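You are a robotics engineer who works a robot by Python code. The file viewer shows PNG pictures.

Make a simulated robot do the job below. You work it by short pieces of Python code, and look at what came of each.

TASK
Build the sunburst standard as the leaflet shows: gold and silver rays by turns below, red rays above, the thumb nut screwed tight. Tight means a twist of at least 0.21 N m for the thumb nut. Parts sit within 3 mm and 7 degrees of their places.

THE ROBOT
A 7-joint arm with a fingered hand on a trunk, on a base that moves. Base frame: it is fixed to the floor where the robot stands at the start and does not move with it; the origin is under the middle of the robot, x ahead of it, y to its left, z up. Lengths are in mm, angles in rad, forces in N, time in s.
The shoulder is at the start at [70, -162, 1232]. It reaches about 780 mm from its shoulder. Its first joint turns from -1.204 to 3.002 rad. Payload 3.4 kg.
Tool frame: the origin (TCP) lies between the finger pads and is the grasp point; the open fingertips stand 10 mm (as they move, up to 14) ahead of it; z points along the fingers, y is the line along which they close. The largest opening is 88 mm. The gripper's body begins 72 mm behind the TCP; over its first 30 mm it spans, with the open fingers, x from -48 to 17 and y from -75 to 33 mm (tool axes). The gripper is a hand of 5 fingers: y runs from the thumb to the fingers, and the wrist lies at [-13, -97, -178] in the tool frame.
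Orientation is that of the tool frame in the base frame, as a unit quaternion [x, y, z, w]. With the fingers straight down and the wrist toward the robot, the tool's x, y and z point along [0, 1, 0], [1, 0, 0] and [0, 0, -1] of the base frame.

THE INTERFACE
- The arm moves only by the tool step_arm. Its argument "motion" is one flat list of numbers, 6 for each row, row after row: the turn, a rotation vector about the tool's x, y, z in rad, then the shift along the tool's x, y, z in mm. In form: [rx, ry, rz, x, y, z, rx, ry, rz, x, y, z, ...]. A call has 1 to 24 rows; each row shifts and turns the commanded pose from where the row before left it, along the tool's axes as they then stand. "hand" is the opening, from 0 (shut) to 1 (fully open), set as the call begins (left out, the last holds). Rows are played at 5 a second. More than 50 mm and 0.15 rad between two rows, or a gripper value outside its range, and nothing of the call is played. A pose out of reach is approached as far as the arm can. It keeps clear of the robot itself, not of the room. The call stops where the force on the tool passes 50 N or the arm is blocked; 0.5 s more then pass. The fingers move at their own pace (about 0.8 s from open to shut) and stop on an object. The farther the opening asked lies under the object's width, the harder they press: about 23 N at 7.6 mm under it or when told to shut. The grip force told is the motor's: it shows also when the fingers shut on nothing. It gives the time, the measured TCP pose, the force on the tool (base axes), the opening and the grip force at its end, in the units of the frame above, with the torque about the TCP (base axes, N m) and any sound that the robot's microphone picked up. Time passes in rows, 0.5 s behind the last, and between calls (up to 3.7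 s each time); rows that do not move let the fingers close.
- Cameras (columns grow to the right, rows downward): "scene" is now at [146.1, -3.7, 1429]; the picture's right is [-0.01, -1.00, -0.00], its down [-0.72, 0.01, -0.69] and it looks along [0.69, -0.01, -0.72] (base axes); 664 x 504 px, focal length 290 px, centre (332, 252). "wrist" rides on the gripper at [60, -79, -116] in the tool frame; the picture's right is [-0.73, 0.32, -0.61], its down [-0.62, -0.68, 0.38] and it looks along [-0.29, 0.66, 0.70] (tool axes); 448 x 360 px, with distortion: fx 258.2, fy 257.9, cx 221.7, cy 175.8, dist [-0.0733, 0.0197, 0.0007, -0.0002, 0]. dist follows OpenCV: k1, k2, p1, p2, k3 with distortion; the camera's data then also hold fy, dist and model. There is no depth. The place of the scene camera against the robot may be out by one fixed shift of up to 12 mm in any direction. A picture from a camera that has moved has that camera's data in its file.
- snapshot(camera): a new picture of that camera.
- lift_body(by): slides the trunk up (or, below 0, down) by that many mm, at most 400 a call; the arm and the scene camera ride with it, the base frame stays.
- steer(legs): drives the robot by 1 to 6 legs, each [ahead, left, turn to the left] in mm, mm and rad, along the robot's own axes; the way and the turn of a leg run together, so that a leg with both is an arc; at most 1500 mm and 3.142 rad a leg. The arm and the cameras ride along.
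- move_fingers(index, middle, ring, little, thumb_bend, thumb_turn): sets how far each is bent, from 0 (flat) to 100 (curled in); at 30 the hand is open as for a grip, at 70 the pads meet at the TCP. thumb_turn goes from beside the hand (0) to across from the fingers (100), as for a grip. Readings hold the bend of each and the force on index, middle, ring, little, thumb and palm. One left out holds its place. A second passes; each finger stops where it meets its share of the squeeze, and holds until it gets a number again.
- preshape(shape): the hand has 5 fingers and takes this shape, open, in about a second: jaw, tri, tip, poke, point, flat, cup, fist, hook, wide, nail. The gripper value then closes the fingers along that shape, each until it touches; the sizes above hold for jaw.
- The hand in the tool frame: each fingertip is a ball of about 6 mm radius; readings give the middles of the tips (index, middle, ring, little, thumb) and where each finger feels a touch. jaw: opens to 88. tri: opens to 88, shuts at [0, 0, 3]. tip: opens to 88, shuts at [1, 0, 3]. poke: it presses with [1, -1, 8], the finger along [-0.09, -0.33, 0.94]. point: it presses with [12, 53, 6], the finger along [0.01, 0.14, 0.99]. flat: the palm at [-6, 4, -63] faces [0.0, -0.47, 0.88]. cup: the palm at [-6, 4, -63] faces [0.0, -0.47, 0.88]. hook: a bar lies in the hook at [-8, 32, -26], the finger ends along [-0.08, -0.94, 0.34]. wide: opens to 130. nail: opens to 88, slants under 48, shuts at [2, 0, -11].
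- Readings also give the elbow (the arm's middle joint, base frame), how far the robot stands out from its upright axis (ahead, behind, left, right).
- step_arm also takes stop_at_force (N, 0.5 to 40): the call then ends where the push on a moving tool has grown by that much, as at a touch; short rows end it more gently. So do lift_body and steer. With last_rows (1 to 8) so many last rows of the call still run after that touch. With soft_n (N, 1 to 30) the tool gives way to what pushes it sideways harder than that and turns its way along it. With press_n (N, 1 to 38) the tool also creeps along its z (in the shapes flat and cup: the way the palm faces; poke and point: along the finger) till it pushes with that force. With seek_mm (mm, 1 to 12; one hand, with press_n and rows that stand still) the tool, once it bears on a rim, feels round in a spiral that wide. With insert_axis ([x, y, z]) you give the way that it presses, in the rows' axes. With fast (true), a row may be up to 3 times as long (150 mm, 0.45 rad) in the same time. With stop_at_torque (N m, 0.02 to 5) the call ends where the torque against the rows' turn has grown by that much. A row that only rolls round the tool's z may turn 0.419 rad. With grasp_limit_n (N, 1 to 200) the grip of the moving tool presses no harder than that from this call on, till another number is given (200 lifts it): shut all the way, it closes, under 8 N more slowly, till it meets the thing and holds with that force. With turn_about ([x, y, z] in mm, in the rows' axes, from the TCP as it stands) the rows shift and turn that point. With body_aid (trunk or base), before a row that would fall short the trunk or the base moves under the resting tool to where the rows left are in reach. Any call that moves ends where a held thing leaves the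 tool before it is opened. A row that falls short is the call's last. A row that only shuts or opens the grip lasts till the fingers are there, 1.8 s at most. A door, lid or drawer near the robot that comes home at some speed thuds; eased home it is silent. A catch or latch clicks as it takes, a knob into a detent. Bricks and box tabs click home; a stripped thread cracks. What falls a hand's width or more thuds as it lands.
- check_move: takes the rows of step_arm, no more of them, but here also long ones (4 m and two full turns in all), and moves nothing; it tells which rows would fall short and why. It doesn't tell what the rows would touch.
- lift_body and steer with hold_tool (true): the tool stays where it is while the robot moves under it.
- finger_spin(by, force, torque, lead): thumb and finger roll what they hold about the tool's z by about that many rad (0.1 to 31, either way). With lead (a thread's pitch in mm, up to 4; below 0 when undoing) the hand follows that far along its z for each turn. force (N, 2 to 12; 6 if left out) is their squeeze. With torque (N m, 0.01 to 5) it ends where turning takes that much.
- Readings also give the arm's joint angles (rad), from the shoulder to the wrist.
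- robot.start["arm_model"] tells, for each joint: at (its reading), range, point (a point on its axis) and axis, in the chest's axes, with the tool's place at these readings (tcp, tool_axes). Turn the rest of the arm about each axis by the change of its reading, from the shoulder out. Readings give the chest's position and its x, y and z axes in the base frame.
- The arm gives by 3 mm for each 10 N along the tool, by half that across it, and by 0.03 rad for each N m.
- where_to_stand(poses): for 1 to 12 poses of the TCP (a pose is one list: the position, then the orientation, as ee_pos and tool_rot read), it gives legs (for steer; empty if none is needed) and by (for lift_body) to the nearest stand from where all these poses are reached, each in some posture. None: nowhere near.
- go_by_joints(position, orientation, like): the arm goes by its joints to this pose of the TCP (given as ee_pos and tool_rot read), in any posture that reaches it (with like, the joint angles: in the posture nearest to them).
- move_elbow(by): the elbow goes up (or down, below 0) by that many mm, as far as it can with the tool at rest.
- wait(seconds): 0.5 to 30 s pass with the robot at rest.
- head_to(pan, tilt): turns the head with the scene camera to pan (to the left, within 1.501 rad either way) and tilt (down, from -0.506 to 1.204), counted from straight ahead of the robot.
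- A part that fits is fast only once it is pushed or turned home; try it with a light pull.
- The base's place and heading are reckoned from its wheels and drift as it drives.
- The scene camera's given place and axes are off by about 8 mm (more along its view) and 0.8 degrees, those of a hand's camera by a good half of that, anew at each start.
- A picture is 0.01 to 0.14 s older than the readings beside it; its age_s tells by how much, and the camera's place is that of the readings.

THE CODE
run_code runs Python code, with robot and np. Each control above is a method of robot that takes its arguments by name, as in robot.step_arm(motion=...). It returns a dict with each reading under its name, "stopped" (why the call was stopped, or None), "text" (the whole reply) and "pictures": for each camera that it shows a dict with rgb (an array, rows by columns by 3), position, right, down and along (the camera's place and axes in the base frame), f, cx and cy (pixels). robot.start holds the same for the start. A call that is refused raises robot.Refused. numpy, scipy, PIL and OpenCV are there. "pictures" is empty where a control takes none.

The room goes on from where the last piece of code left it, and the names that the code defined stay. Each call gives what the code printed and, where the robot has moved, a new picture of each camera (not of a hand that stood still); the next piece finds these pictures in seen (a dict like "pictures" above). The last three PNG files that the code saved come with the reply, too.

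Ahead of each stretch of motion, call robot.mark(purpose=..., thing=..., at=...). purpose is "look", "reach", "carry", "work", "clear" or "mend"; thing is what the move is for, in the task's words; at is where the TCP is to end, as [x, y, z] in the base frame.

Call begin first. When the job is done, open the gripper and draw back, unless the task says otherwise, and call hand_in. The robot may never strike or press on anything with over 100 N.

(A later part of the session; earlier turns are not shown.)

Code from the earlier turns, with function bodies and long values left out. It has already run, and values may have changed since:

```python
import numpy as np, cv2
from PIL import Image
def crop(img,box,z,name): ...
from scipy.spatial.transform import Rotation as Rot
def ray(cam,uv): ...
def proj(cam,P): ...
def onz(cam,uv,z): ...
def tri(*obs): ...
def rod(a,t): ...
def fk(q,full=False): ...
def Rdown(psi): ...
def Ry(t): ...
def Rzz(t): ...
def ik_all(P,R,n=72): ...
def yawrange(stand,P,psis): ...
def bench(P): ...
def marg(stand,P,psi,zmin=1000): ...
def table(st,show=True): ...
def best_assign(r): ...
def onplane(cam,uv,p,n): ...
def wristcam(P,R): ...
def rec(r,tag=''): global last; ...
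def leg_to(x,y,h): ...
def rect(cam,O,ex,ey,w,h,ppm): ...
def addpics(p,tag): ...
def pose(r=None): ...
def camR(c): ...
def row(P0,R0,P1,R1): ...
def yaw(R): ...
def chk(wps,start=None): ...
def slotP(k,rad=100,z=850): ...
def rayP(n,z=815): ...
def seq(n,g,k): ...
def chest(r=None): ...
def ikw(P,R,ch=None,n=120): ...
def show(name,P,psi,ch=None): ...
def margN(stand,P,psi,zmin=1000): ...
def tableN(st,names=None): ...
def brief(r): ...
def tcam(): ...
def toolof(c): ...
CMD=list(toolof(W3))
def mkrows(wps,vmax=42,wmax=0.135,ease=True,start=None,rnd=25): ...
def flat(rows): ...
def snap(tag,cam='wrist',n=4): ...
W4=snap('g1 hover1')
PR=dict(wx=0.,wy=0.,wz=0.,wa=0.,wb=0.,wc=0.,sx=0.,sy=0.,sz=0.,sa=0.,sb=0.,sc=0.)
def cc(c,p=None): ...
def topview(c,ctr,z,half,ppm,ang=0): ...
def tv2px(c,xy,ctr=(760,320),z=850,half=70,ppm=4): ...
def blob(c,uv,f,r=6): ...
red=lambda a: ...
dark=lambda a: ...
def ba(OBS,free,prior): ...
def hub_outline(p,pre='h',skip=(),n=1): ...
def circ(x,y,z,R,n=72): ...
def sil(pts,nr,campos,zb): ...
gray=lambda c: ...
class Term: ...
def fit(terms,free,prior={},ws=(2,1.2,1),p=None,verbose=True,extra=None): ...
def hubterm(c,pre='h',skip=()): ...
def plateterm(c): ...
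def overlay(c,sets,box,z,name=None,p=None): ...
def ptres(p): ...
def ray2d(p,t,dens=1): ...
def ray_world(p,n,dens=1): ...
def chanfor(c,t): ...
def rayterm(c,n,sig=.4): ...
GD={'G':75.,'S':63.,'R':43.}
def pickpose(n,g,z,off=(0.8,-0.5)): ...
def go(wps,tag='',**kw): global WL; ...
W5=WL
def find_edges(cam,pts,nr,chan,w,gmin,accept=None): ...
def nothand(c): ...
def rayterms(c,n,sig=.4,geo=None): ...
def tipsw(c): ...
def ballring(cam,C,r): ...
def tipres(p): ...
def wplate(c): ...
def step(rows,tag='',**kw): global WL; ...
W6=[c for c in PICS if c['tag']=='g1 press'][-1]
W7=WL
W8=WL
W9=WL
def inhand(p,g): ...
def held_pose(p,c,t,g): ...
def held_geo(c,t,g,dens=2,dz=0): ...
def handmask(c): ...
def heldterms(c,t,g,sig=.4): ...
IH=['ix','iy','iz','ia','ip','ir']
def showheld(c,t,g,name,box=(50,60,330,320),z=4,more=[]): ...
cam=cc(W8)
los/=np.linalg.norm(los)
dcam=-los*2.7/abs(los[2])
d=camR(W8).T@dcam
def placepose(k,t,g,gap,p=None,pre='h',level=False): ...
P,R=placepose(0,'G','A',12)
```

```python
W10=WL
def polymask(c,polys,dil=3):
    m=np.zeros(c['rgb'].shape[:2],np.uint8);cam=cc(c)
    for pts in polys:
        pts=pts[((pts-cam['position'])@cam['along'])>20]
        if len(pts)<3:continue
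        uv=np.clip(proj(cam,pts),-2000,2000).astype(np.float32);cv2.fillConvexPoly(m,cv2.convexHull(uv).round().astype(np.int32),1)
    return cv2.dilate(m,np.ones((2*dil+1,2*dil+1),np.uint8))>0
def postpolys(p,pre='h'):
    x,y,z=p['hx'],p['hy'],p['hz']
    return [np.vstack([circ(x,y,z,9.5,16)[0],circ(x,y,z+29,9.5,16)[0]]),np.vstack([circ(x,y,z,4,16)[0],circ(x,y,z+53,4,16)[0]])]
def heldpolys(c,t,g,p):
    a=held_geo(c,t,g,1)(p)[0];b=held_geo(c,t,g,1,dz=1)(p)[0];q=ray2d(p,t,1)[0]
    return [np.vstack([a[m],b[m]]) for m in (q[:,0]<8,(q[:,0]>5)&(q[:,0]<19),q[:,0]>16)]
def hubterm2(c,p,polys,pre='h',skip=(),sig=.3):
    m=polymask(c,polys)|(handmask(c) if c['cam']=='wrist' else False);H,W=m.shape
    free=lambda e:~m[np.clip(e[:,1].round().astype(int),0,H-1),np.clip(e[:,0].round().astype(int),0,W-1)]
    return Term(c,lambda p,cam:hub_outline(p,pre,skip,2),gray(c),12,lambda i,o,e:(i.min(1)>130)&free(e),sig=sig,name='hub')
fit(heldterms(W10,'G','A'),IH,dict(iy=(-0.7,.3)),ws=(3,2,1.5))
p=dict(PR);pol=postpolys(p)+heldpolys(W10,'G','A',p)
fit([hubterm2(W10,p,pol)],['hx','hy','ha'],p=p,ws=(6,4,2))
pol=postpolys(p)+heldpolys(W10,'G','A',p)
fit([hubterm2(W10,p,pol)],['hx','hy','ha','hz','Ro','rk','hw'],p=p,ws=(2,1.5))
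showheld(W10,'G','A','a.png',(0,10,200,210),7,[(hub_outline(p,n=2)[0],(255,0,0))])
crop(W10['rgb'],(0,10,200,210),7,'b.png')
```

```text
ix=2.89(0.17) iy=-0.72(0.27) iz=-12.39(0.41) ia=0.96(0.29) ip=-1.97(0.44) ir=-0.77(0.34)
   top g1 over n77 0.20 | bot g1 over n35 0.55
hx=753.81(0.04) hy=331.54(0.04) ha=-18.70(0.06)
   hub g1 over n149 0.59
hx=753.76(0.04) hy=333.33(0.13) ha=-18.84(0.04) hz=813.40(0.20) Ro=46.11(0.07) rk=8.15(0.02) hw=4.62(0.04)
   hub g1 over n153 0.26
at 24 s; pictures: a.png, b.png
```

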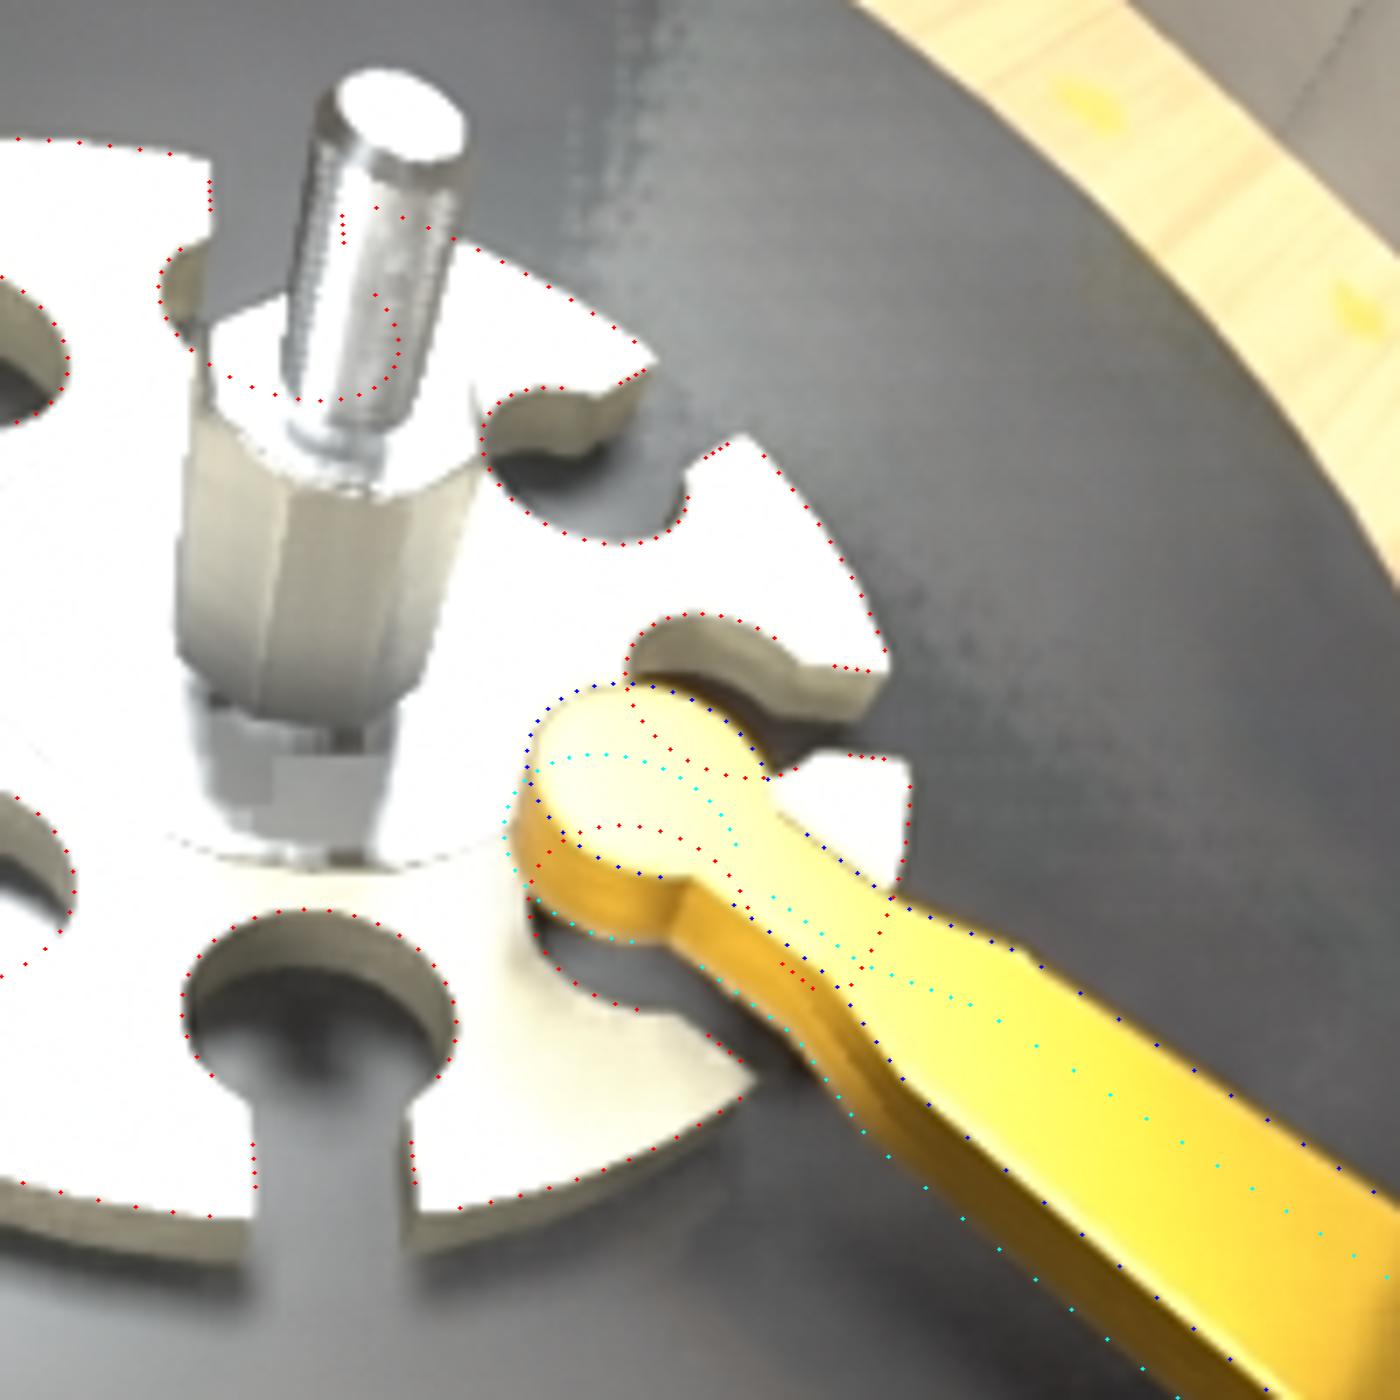

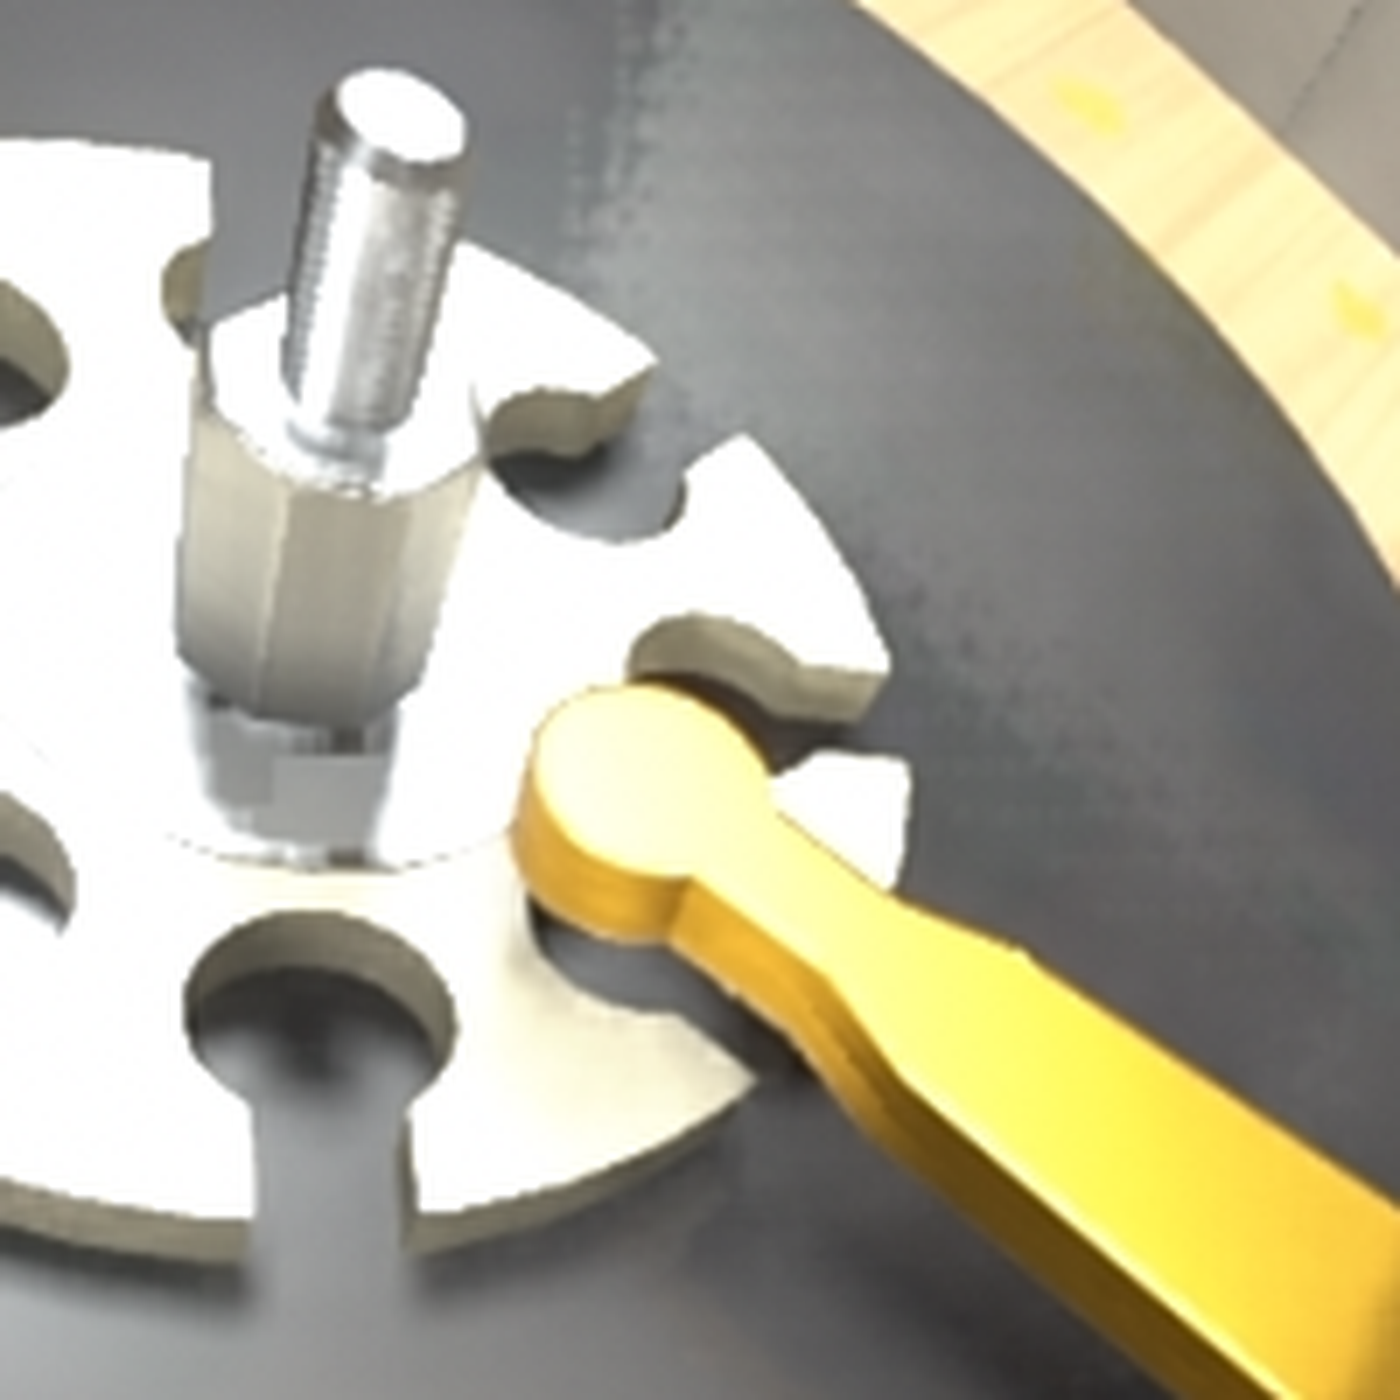

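```python
PR.update(Ro=46.1,rk=8.15,hw=4.62)
def relpose(c,k,t,g,p,pre='h'):
    """tail bottom centre relative to the keyhole top centre, in slot axes (out, left, up), ray yaw error, and line of sight"""
    a=np.radians(p[pre+'a']+45*k);O,Rw=held_pose(p,c,t,g);tail=O-Rw[:,2]*p['rth']
    K=np.array([p[pre+'x']+p['Rk']*np.cos(a),p[pre+'y']+p['Rk']*np.sin(a),p[pre+'z']]);M=Rzz(a)
    los=tail-cc(c)['position'];los=los/-los[2]
    ye=(np.arctan2(Rw[1,0],Rw[0,0])-a+np.pi)%(2*np.pi)-np.pi
    return M.T@(tail-K),ye,M.T@los,M,tail
for k in IH:p[k]=PR[k]
d,ye,los,M,tail=relpose(W10,0,'G','A',p);print(d,np.degrees(ye),los,'hits at',d+los*d[2])
def shiftcmd(c,tail,dv,dyaw):
    """new commanded pose: turn by dyaw about the tail, shift by dv"""
    Rz_=Rzz(dyaw);P,R=toolof(c);Pn=tail+Rz_@(P-tail)+dv
    return CMD[0]+(Pn-P),Rz_@CMD[1]
tgt=-los*3.5
r=go([shiftcmd(W10,tail,M@(tgt-d),-ye)],'g1 near',vmax=5,ease=False)
def look(c,k,t,g,p,pre='h',skip=(),extra_polys=[],iy=None,zfree=True):
    for kk in IH:p[kk]=PR[kk]
    tp=np.array(c['fingertips'],float);iy=(tp[0,1]+tp[4,1])/2+0.15 if iy is None else iy
    fit(heldterms(c,t,g),IH,dict(iy=(iy,.3)),ws=(3,2,1.5))
    for kk in IH:p[kk]=PR[kk]
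    pol=postpolys(p)+heldpolys(c,t,g,p)+extra_polys
    fit([hubterm2(c,p,pol,pre,skip)],[pre+'x',pre+'y',pre+'a']+[pre+'z']*zfree,p=p,ws=(4,2,1.5))
    d,ye,los,M,tail=relpose(c,k,t,g,p,pre);print('tail-key',d,'yaw %.2f'%np.degrees(ye),'los',los,'hits at',d+los*d[2])
    return d,ye,los,M,tail
W11=WL;d,ye,los,M,tail=look(W11,0,'G','A',p)
showheld(W11,'G','A','a.png',(30,70,170,190),9,[(hub_outline(p,n=2)[0],(255,0,0))]);
```

```text
[-1.4  -5.7  14.88] 1.6463992806166599 [-0.23  0.64 -1.  ] hits at [-4.88  3.88  0.  ]
t 25.2 stop None pos [854.8, 298.1, 816.2] psi_b 85.2 F [-0.8, 0.4, -0.5] M [-0.03, 0.0, 0.03] w 19.3 ff 4.7 fingers [4.5, 0.0, 0.0, 0.1, 4.5, 0.0] 
  q [0.857, 0.719, -1.566, 0.895, -1.023, 0.335, 2.183] chest z 1330.6 
  true [855.68 296.18 816.68] err [-1.88 -2.03 -0.88] rot mrad [ 0.72  5.26 -1.04] tips [1.3, 14.6, -10.0] [3.4, -17.3, -10.9]
ix=-0.52(0.21) iy=-1.11(0.28) iz=-13.22(0.51) ia=12.10(0.37) ip=15.39(0.56) ir=1.00(0.54)
   top g1 near n48 0.51 | bot g1 near n16 0.48
hx=753.93(0.02) hy=331.92(0.06) ha=-18.76(0.04) hz=815.27(0.08)
   hub g1 near n124 0.19
tail-key [  4.28 -15.99  26.97] yaw 10.76 los [-0.21  0.66 -1.  ] hits at [-1.44  1.74  0.  ]
at 25 s; pictures: scene, wrist, a.png
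```

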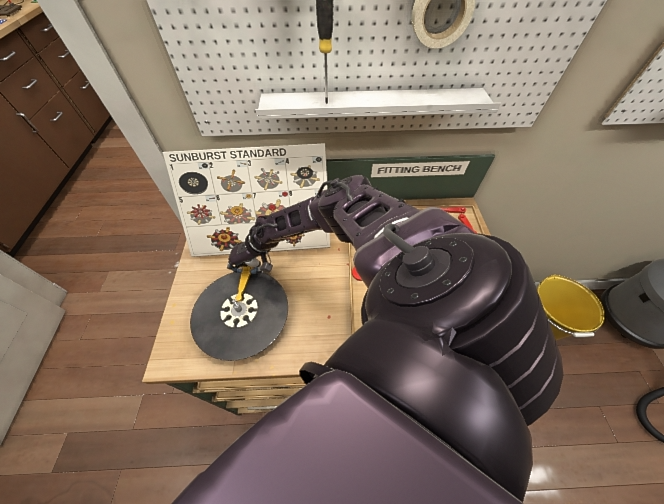

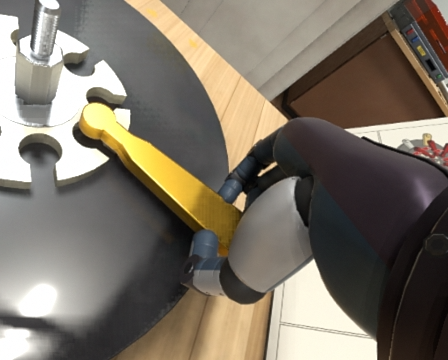

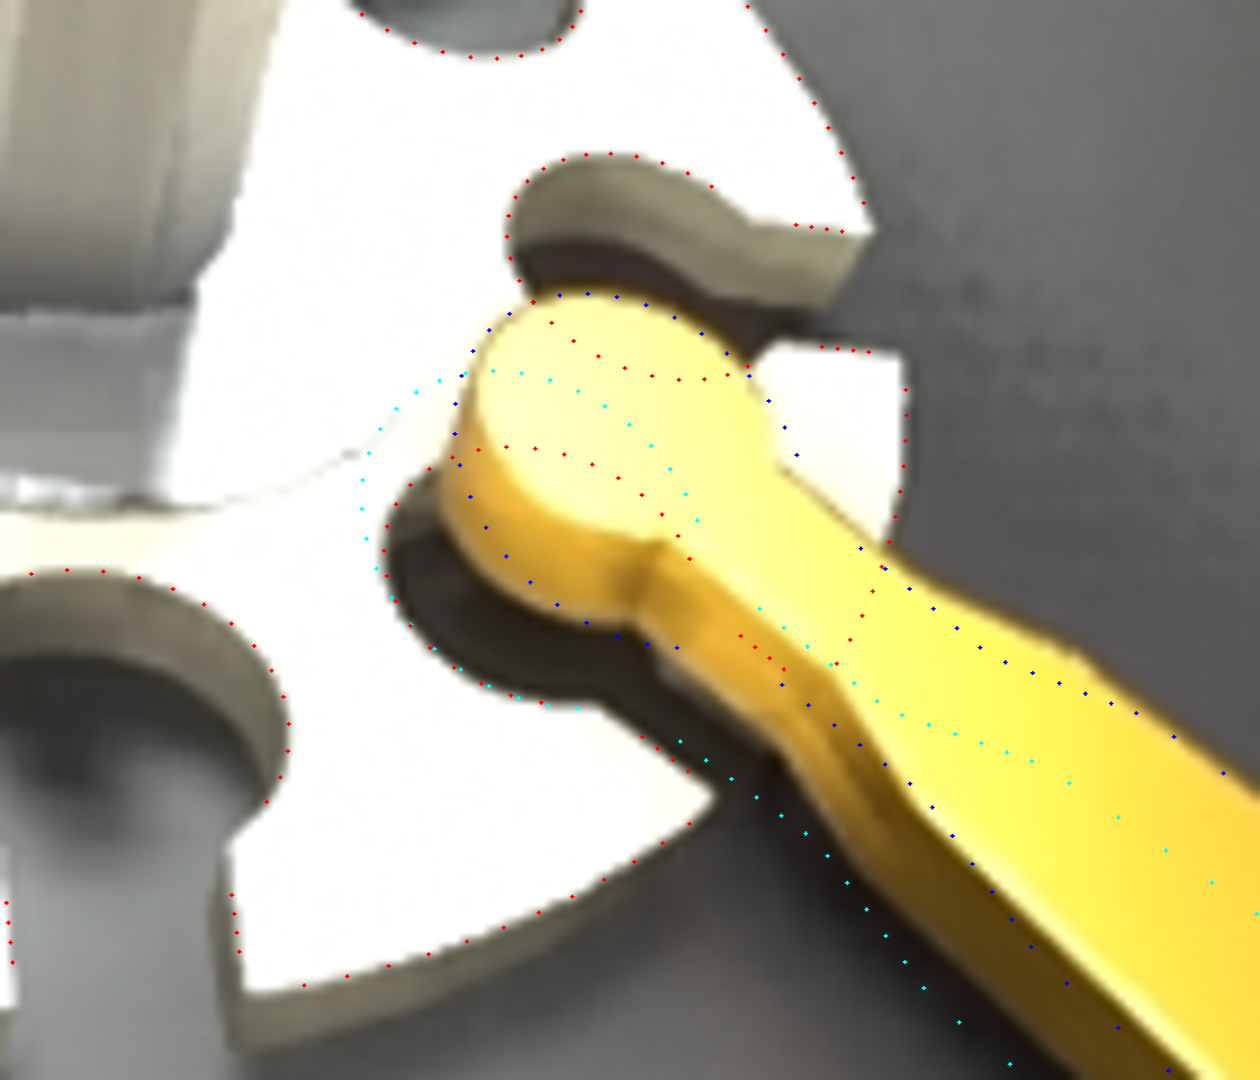

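```python
def gradimg(c):
    if '_g' not in c:
        im=cv2.GaussianBlur(c['rgb'].astype(np.float32),(0,0),1.0)
        c['_g']=(cv2.Sobel(im,cv2.CV_32F,1,0)/8,cv2.Sobel(im,cv2.CV_32F,0,1)/8)
    return c['_g']
def escore(c,cam,pts,nr,nh,cap=25):
    gx,gy=gradimg(c);uv=proj(cam,pts);t2=proj(cam,pts+.3*np.cross([0,0,1.],nr))-uv;n2=np.c_[t2[:,1],-t2[:,0]];n2/=np.linalg.norm(n2,axis=1)[:,None]
    H,W=gx.shape[:2];ok=(uv[:,0]>1)&(uv[:,0]<W-2)&(uv[:,1]>1)&(uv[:,1]<H-2)&nh(uv);u=uv[ok].round().astype(int)
    g=np.linalg.norm(gx[u[:,1],u[:,0]]*n2[ok,:1]+gy[u[:,1],u[:,0]]*n2[ok,1:],axis=1)
    return np.minimum(g,cap).sum()/(ok.sum()+10)
def fitheld(c,t,g,iy=None,ip=(0,3),verbose=True,search=True,iz=(-12,1.)):
    tp=np.array(c['fingertips'],float);iy=(tp[0,1]+tp[4,1])/2+0.15 if iy is None else iy
    cam=cc(c);nh=nothand(c);g0=held_geo(c,t,g);g1=held_geo(c,t,g,dz=1)
    if search:
        best=(-1,None);q=dict(PR);q.update(iz=iz[0],ir=0,ip=ip[0])
        pts,nr=g0(q);near=((cam['position']-pts)*nr).sum(1)>25
        for ia in np.arange(-7,7.1,.5):
            for ix in np.arange(-3,8.1,.7):
                for dy in (-.8,0,.8):
                    q.update(ia=ia,ix=ix,iy=iy+dy);a,b=g0(q);a1,b1=g1(q)
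                    sc=escore(c,cam,np.vstack([a,a1[near]]),np.vstack([b,b1[near]]),nh)
                    if sc>best[0]:best=(sc,{k:q[k] for k in IH})
        PR.update(best[1])
    fit(heldterms(c,t,g),IH,dict(iy=(iy,.4),iz=iz,ip=ip,ir=(0,2)),ws=(1.5,1.5,1.2),verbose=verbose)
def look(c,k,t,g,p,pre='h',skip=(),extra_polys=[],zfree=True,ws=(4,2,1.5),**kw):
    fitheld(c,t,g,**kw)
    for kk in IH:p[kk]=PR[kk]
    pol=postpolys(p)+heldpolys(c,t,g,p)+extra_polys
    fit([hubterm2(c,p,pol,pre,skip)],[pre+'x',pre+'y',pre+'a']+[pre+'z']*zfree,p=p,ws=ws)
    d,ye,los,M,tail=relpose(c,k,t,g,p,pre);print('tail-key',d,'yaw %.2f'%np.degrees(ye),'los',los,'hits at',d+los*d[2])
    return d,ye,los,M,tail
p10=dict(p);look(W10,0,'G','A',p10)
d,ye,los,M,tail=look(W11,0,'G','A',p)
showheld(W11,'G','A','a.png',(30,70,270,280),6,[(hub_outline(p,n=2)[0],(255,0,0))]);
```

```text
ix=2.91(0.17) iy=-0.64(0.30) iz=-12.28(0.45) ia=1.00(0.29) ip=-1.92(0.44) ir=-0.69(0.34)
   top g1 over n77 0.24 | bot g1 over n37 0.57
hx=753.76(0.03) hy=333.33(0.06) ha=-18.84(0.04) hz=813.40(0.09)
   hub g1 over n152 0.26
tail-key [-1.43 -5.66 14.82] yaw 1.69 los [-0.23  0.64 -1.  ] hits at [-4.9   3.89  0.  ]
ix=2.75(0.17) iy=-1.10(0.30) iz=-12.65(0.44) ia=-2.25(0.30) ip=-1.46(0.44) ir=-0.47(0.33)
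   top g1 near n81 0.21 | bot g1 near n36 0.33
hx=753.92(0.02) hy=331.90(0.06) ha=-18.77(0.04) hz=815.28(0.08)
   hub g1 near n135 0.19
tail-key [-0.51  2.49  4.3 ] yaw -3.58 los [-0.21  0.69 -1.  ] hits at [-1.42  5.44  0.  ]
at 25 s; pictures: a.png
```

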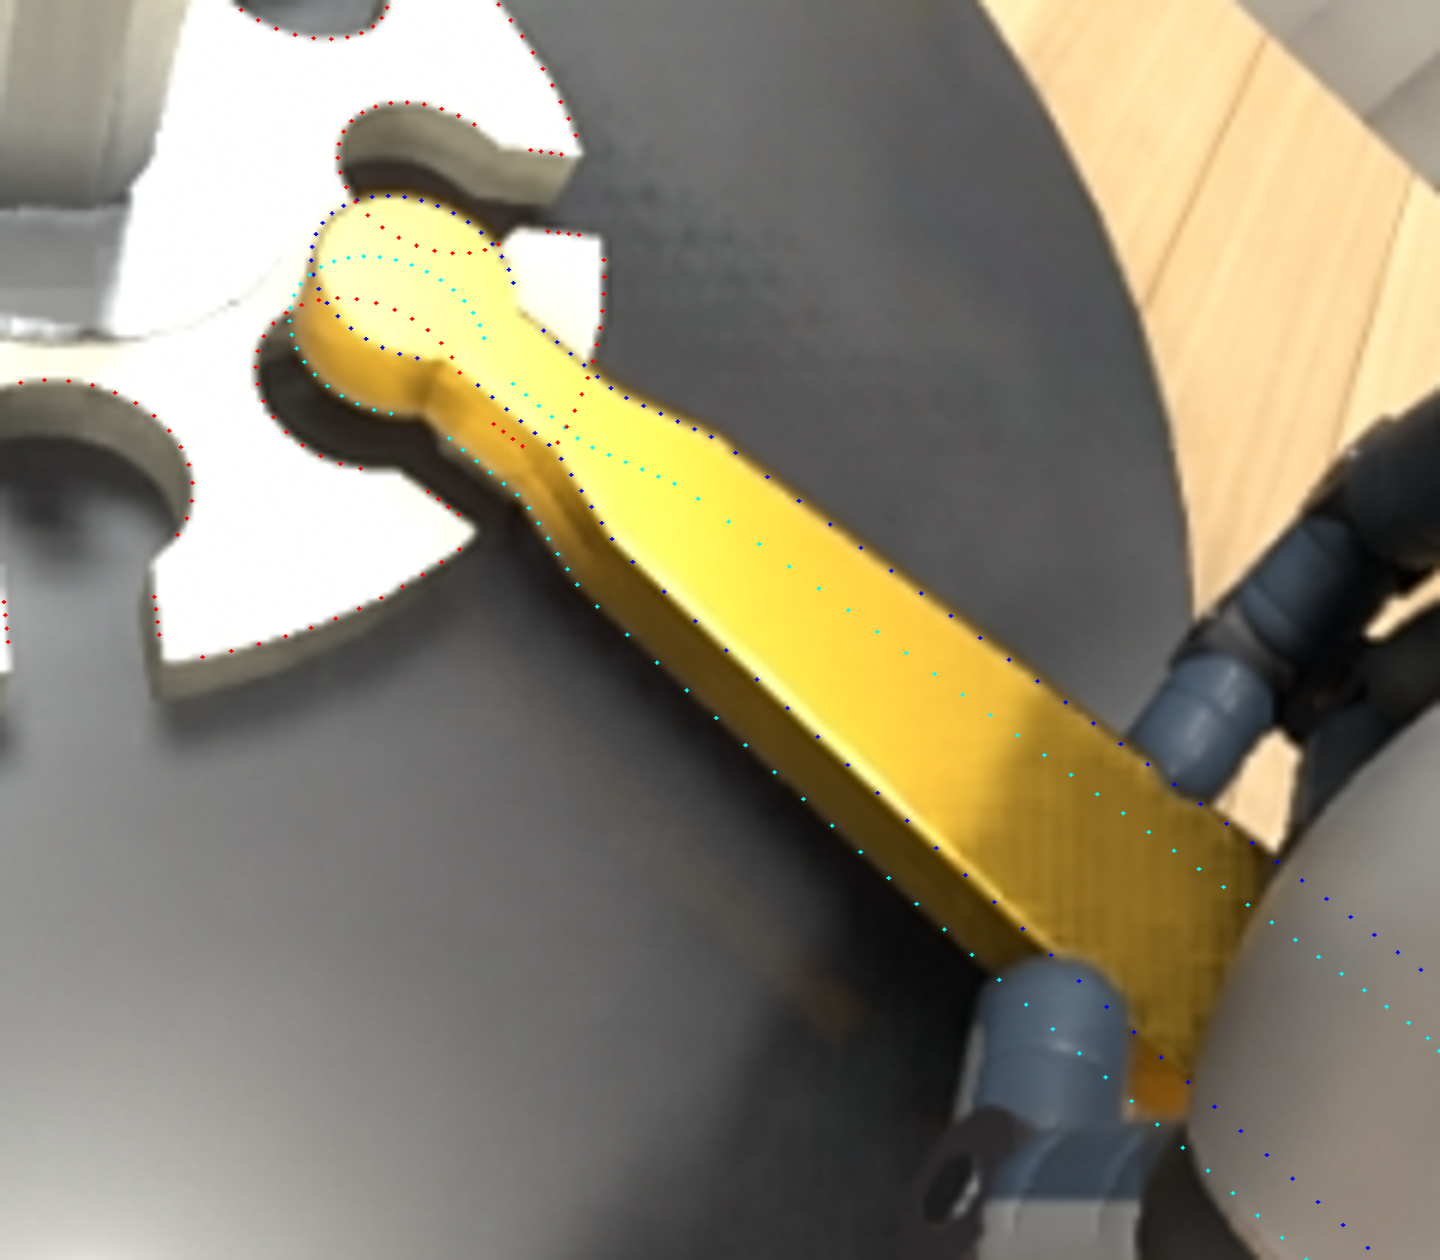

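```python
S11=snap('g1 near','scene',8);W11b=snap('g1 near b')
print(np.abs(W11b['rgb'].astype(int)-W11['rgb']).mean(),W11b['position'],W11['position'])
def scenejoint(cw,cs,k,t,g,p,pre='h',polys=[],skip=(),name=None):
    g0=held_geo(cw,t,g);g1=held_geo(cw,t,g,dz=1)
    pol=postpolys(p)+heldpolys(cw,t,g,p)+polys
    m=polymask(cs,pol,1)
    free=lambda e:~m[np.clip(e[:,1].round().astype(int),0,503),np.clip(e[:,0].round().astype(int),0,663)]
    th=Term(cs,lambda p,cam:hub_outline(p,pre,skip,1),gray(cs),20,lambda i,o,e:(i.min(1)>150)&free(e),bias='bs',name='hub')
    fit([th],['sa','sb'],p=p,ws=(1.5,1.5,1))
    sel=ray2d(p,t,2)[0][:,0]<GD[t]-12
    def fs(p,cam):
        a,b=g0(p);a1,_=g1(p);near=((cam['position']-a)*b).sum(1)>0;return np.where(near[:,None],a1,a)[sel],b[sel]
    ts=Term(cs,fs,chanfor(cs,t),8,None,sig=.25,name='rayS')
    tp=np.array(cw['fingertips'],float);iy=(tp[0,1]+tp[4,1])/2+0.15
    fit(heldterms(cw,t,g)+[ts],IH,dict(iy=(iy,.6),iz=(-12,1.5),ir=(0,2)),p=p,ws=(1.2,1))
    d,ye,los,M,tail=relpose(cw,k,t,g,p,pre);print('tail-key',d,'yaw %.2f'%np.degrees(ye),'los',los)
    if name:
        u,v=proj(cc(cs,p),tail)[0].astype(int);overlay(cs,[(fs(p,cc(cs,p))[0],(0,0,255)),(hub_outline(p,pre)[0],(255,0,0))],(u-35,v-40,u+35,v+35),14,name,p)
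    return d,ye,los,M,tail
q=dict(p);scenejoint(W11,S11,0,'G','A',q,name='a.png');
```

```text
5.994791666666667 [773.6 244.5 933. ] [773.6 244.5 933. ]
sa=-3.22(0.14) sb=-4.62(0.14)
   hub g1 near n146 0.25
ix=2.99(0.15) iy=-1.39(0.36) iz=-13.09(0.52) ia=-2.73(0.32) ip=-2.15(0.46) ir=-0.71(0.33)
   top g1 near n80 0.24 | bot g1 near n36 0.34 | rayS g1 near n46 0.70
tail-key [-0.59  2.78  3.84] yaw -4.06 los [-0.21  0.69 -1.  ]
at 25 s; pictures: a.png
```

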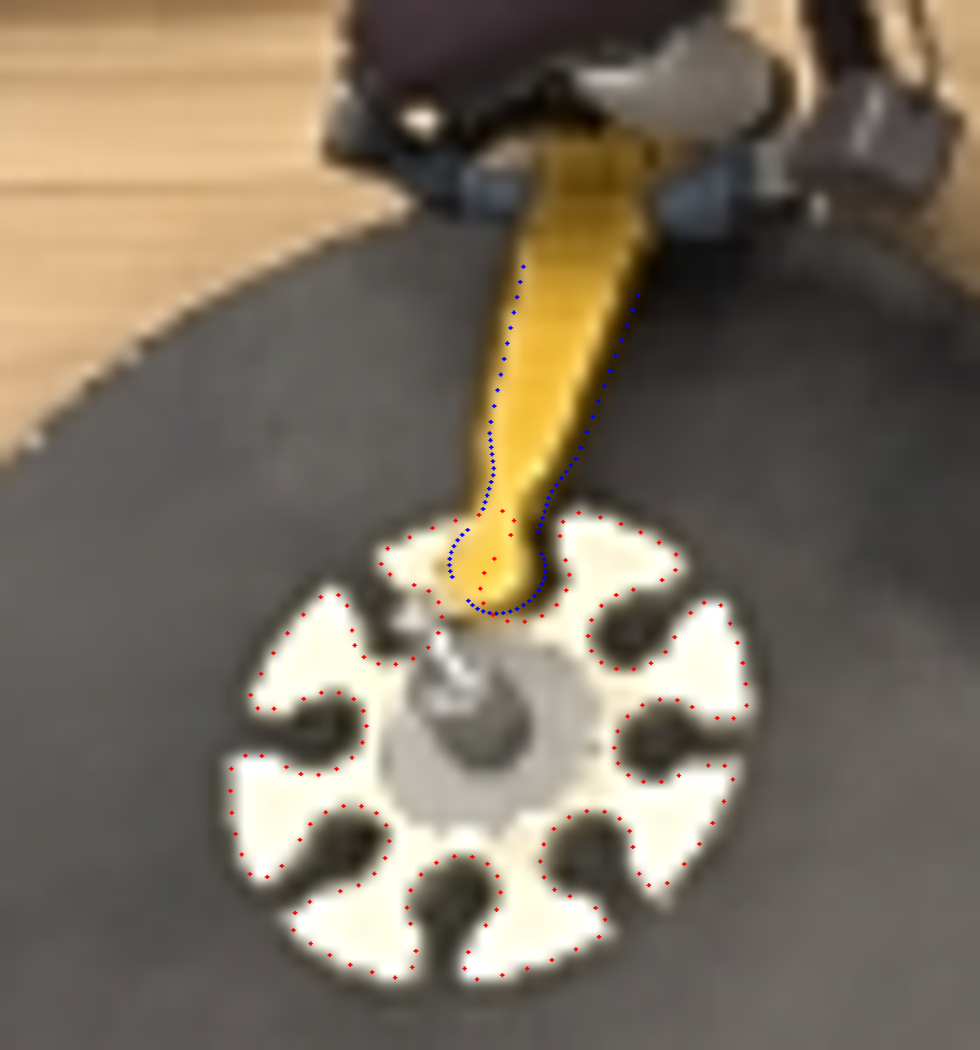

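```python
p2=dict(p);look(W11b,0,'G','A',p2)
a=overlay(W11,[],(30,70,270,280),3);b=overlay(W11b,[],(30,70,270,280),3)
Image.fromarray(np.hstack([a,b])).save('a.png')
Image.fromarray(np.clip(128+2*(W11b['rgb'].astype(int)-W11['rgb']),0,255).astype(np.uint8)).resize((1344,1080)).save('b.png')
```

```text
ix=2.71(0.17) iy=-1.10(0.30) iz=-12.66(0.44) ia=-2.19(0.30) ip=-1.37(0.44) ir=-0.19(0.33)
   top g1 near b n81 0.25 | bot g1 near b n36 0.34
hx=753.94(0.02) hy=331.84(0.07) ha=-18.77(0.04) hz=815.37(0.09)
   hub g1 near b n135 0.20
tail-key [-0.53  2.5   4.33] yaw -3.52 los [-0.21  0.69 -1.  ] hits at [-1.45  5.47  0.  ]
at 25 s; pictures: a.png, b.png
```

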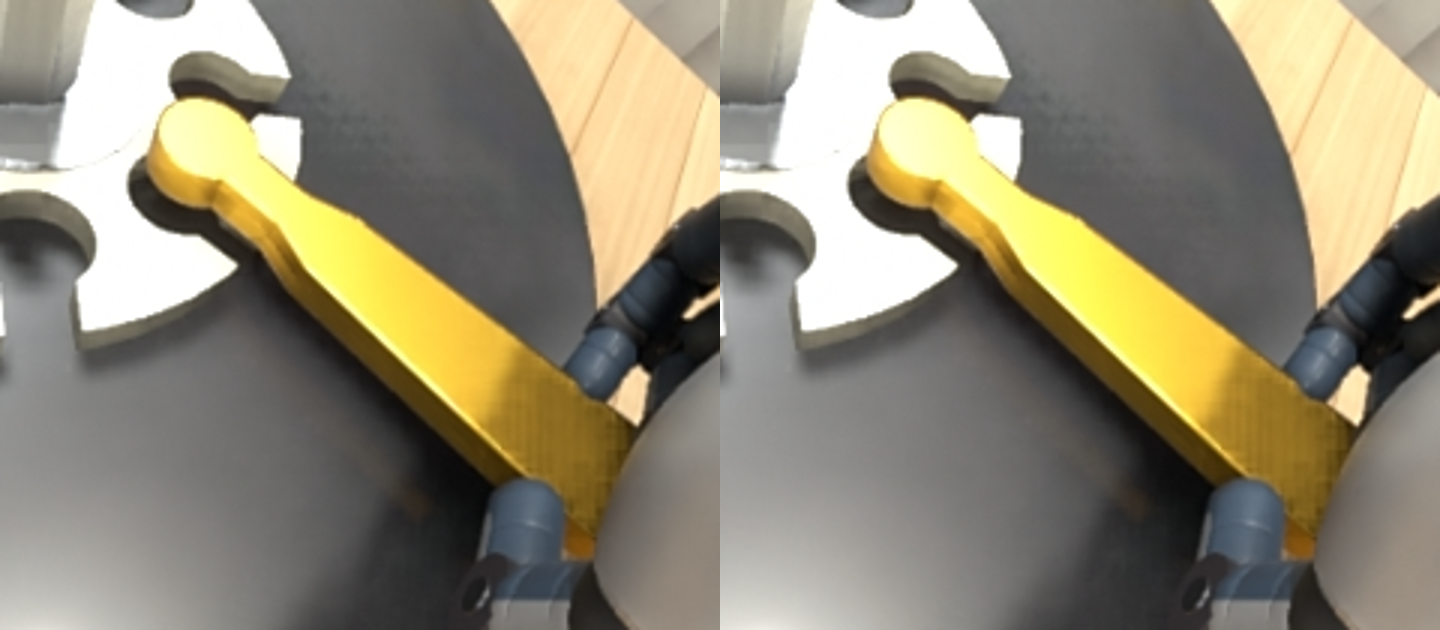

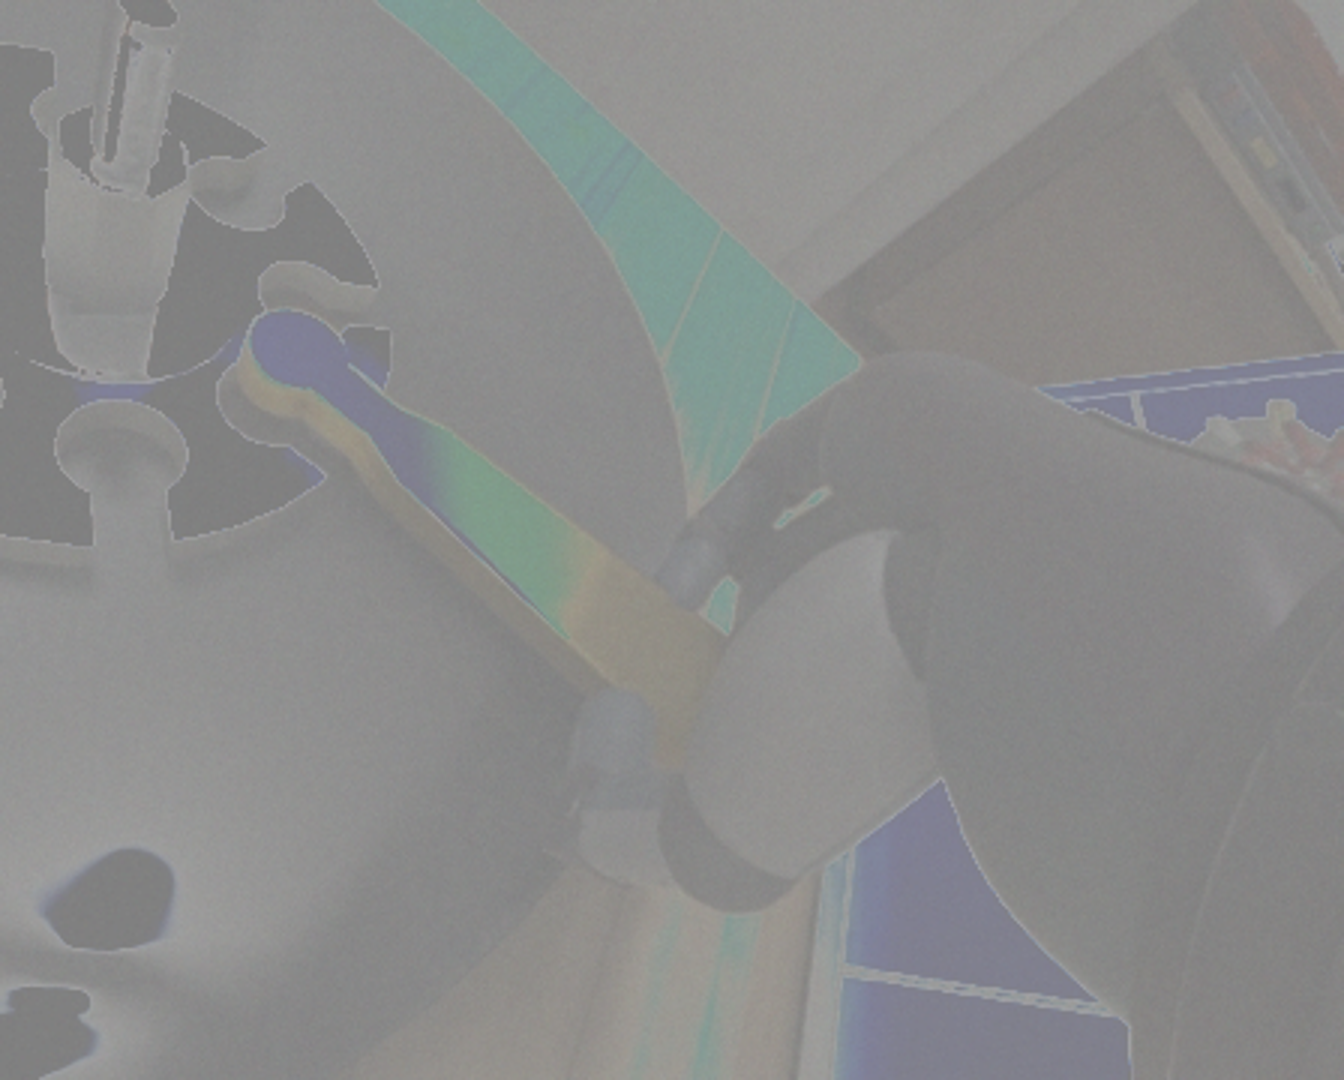

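```python
r=go([shiftcmd(W11,tail,M@np.array([1.35,-5.3,0.3]),np.radians(3.5))],'g1 near2',vmax=3,wmax=0.03,ease=False)
W12=WL;d,ye,los,M,tail=look(W12,0,'G','A',p)
showheld(W12,'G','A','a.png',(30,70,170,190),9,[(hub_outline(p,n=2)[0],(255,0,0))]);
S12=snap('g1 near2','scene',8)
q=dict(p);scenejoint(W12,S12,0,'G','A',q,name='b.png');
```

```text
t 26.1 stop None pos [855.8, 295.9, 817.7] psi_b 88.9 F [-0.2, -0.4, 0.0] M [-0.04, -0.02, -0.01] w 19.2 ff 5.6 fingers [4.6, 0.1, 0.1, 0.1, 4.5, 0.1] 
  q [0.831, 0.703, -1.485, 0.84, -0.988, 0.421, 2.042] chest z 1330.6 
  true [857.56 295.59 816.03] err [-1.17 -1.62 -1.83] rot mrad [1.21 5.21 2.87] tips [1.3, 14.6, -10.0] [2.3, -17.2, -10.7]
ix=2.90(0.19) iy=-1.02(0.30) iz=-12.40(0.44) ia=-2.37(0.31) ip=-2.19(0.45) ir=0.34(0.35)
   top g1 near2 n79 0.29 | bot g1 near2 n37 0.35
hx=754.62(0.02) hy=332.93(0.06) ha=-18.67(0.04) hz=814.27(0.08)
   hub g1 near2 n154 0.24
tail-key [ 1.03 -3.4   3.47] yaw -0.08 los [-0.25  0.67 -1.  ] hits at [ 0.15 -1.08  0.  ]
sa=-3.33(0.14) sb=-5.61(0.14)
   hub g1 near2 n148 0.21
ix=3.69(0.17) iy=-1.60(0.36) iz=-13.27(0.53) ia=-3.69(0.34) ip=-4.04(0.49) ir=-0.51(0.38)
   top g1 near2 n80 0.24 | bot g1 near2 n36 0.23 | rayS g1 near2 n64 0.47
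tail-key [ 0.68 -2.42  1.94] yaw -1.40 los [-0.25  0.67 -1.  ]
at 26 s; pictures: scene, wrist, a.png, b.png
```

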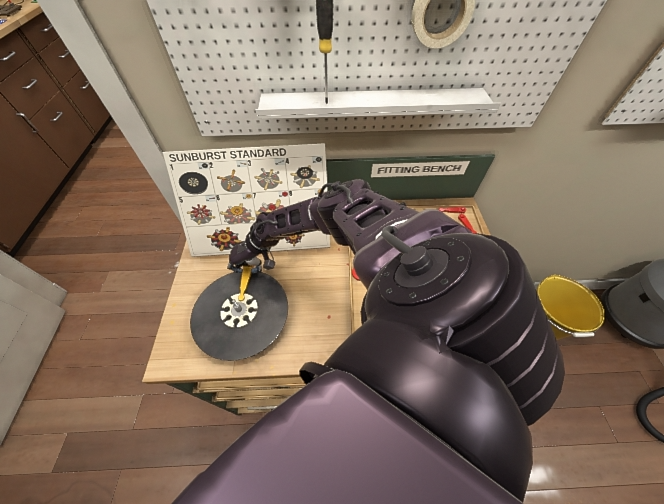

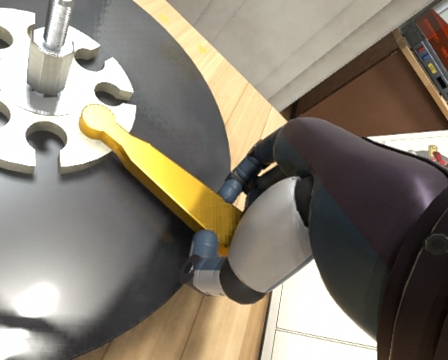

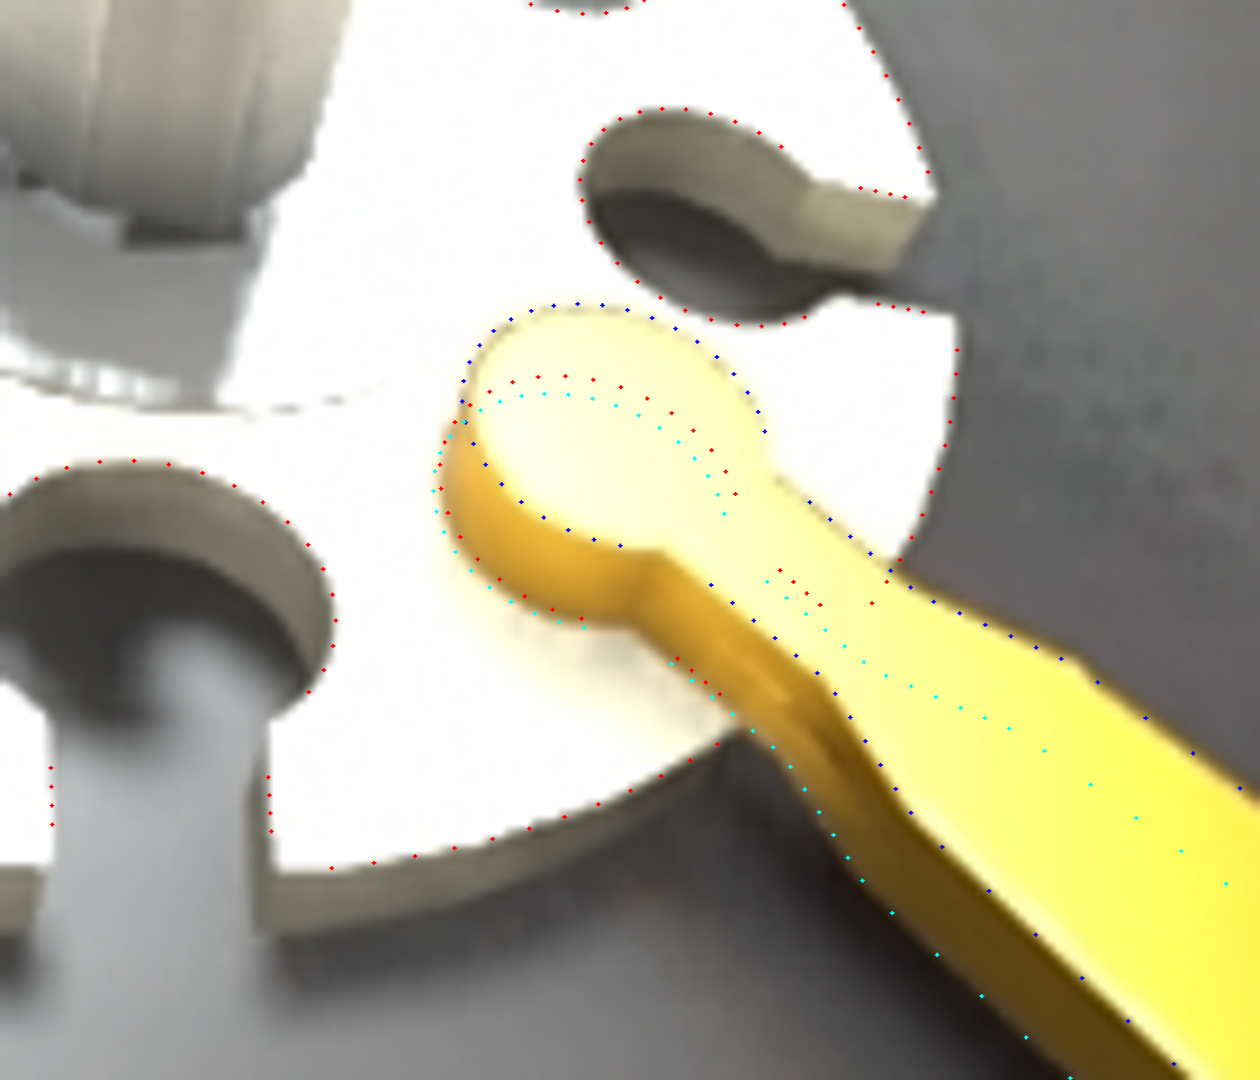

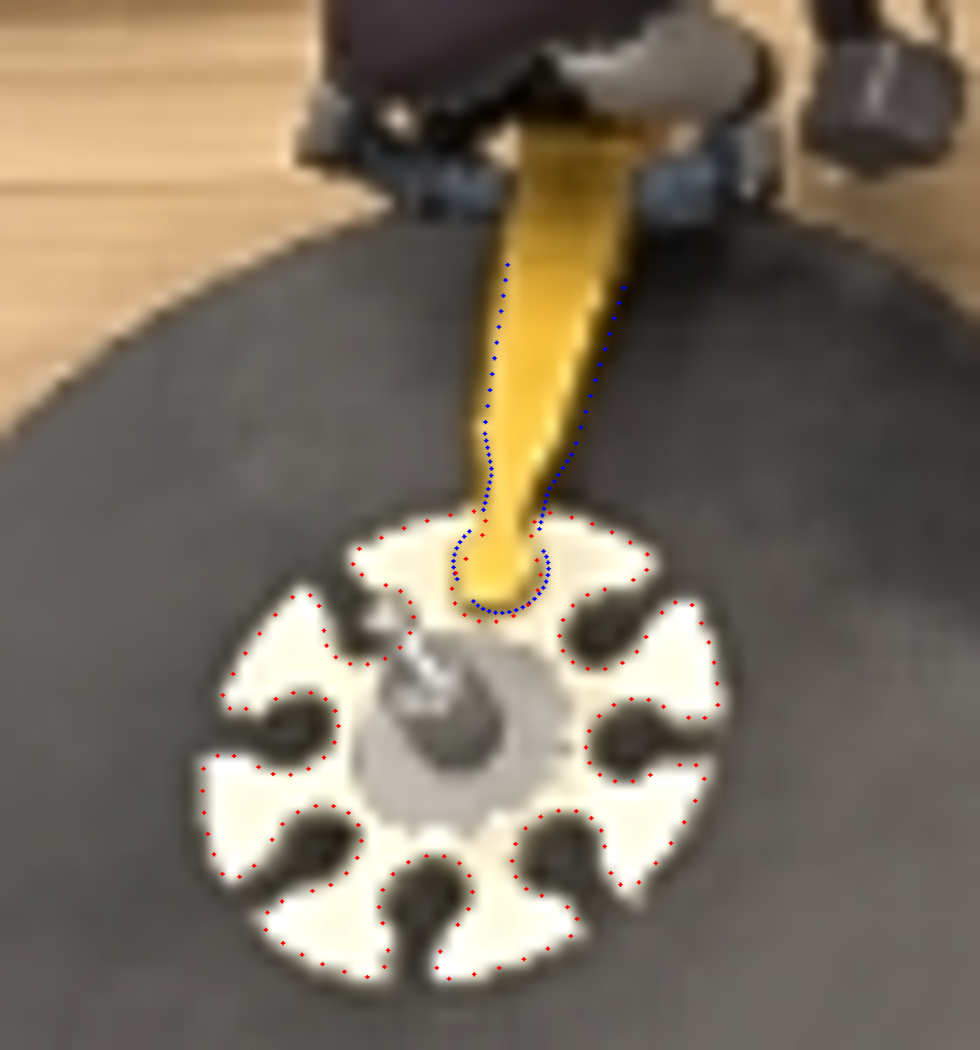

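```python
P1,R1=shiftcmd(W12,tail,M@np.array([-0.3,1.4,-0.6]),np.radians(0.3))
r=go([(P1,R1),(P1+[0,0,-5],R1)],'g1 in1',vmax=1.6,wmax=0.03,ease=False,rnd=0)
W13=WL;d,ye,los,M,tail=look(W13,0,'G','A',p)
showheld(W13,'G','A','a.png',(30,70,170,190),9,[(hub_outline(p,n=2)[0],(255,0,0))]);
```

```text
t 27.4 stop None pos [856.7, 296.9, 811.3] psi_b 88.9 F [0.3, 0.4, 0.8] M [0.03, -0.03, 0.01] w 19.2 ff 4.8 fingers [4.7, 0.1, 0.0, 0.0, 4.7, 0.0] 
  q [0.817, 0.674, -1.459, 0.789, -0.972, 0.436, 1.998] chest z 1330.6 
  true [857.06 297.12 809.66] err [-1.95 -1.9  -2.6 ] rot mrad [ 2.36  6.95 -2.45] tips [1.3, 14.6, -10.0] [2.3, -17.2, -10.7]
ix=2.51(0.17) iy=-0.90(0.30) iz=-12.23(0.45) ia=-1.26(0.34) ip=1.49(0.47) ir=0.12(0.37)
   top g1 in1 n78 0.34 | bot g1 in1 n37 0.78
hx=753.41(0.02) hy=332.65(0.07) ha=-18.72(0.04) hz=813.96(0.08)
   hub g1 in1 n136 0.20
tail-key [ 1.   -2.77  2.2 ] yaw 1.08 los [-0.27  0.69 -1.  ] hits at [ 0.41 -1.26  0.  ]
at 27 s; pictures: scene, wrist, a.png
```

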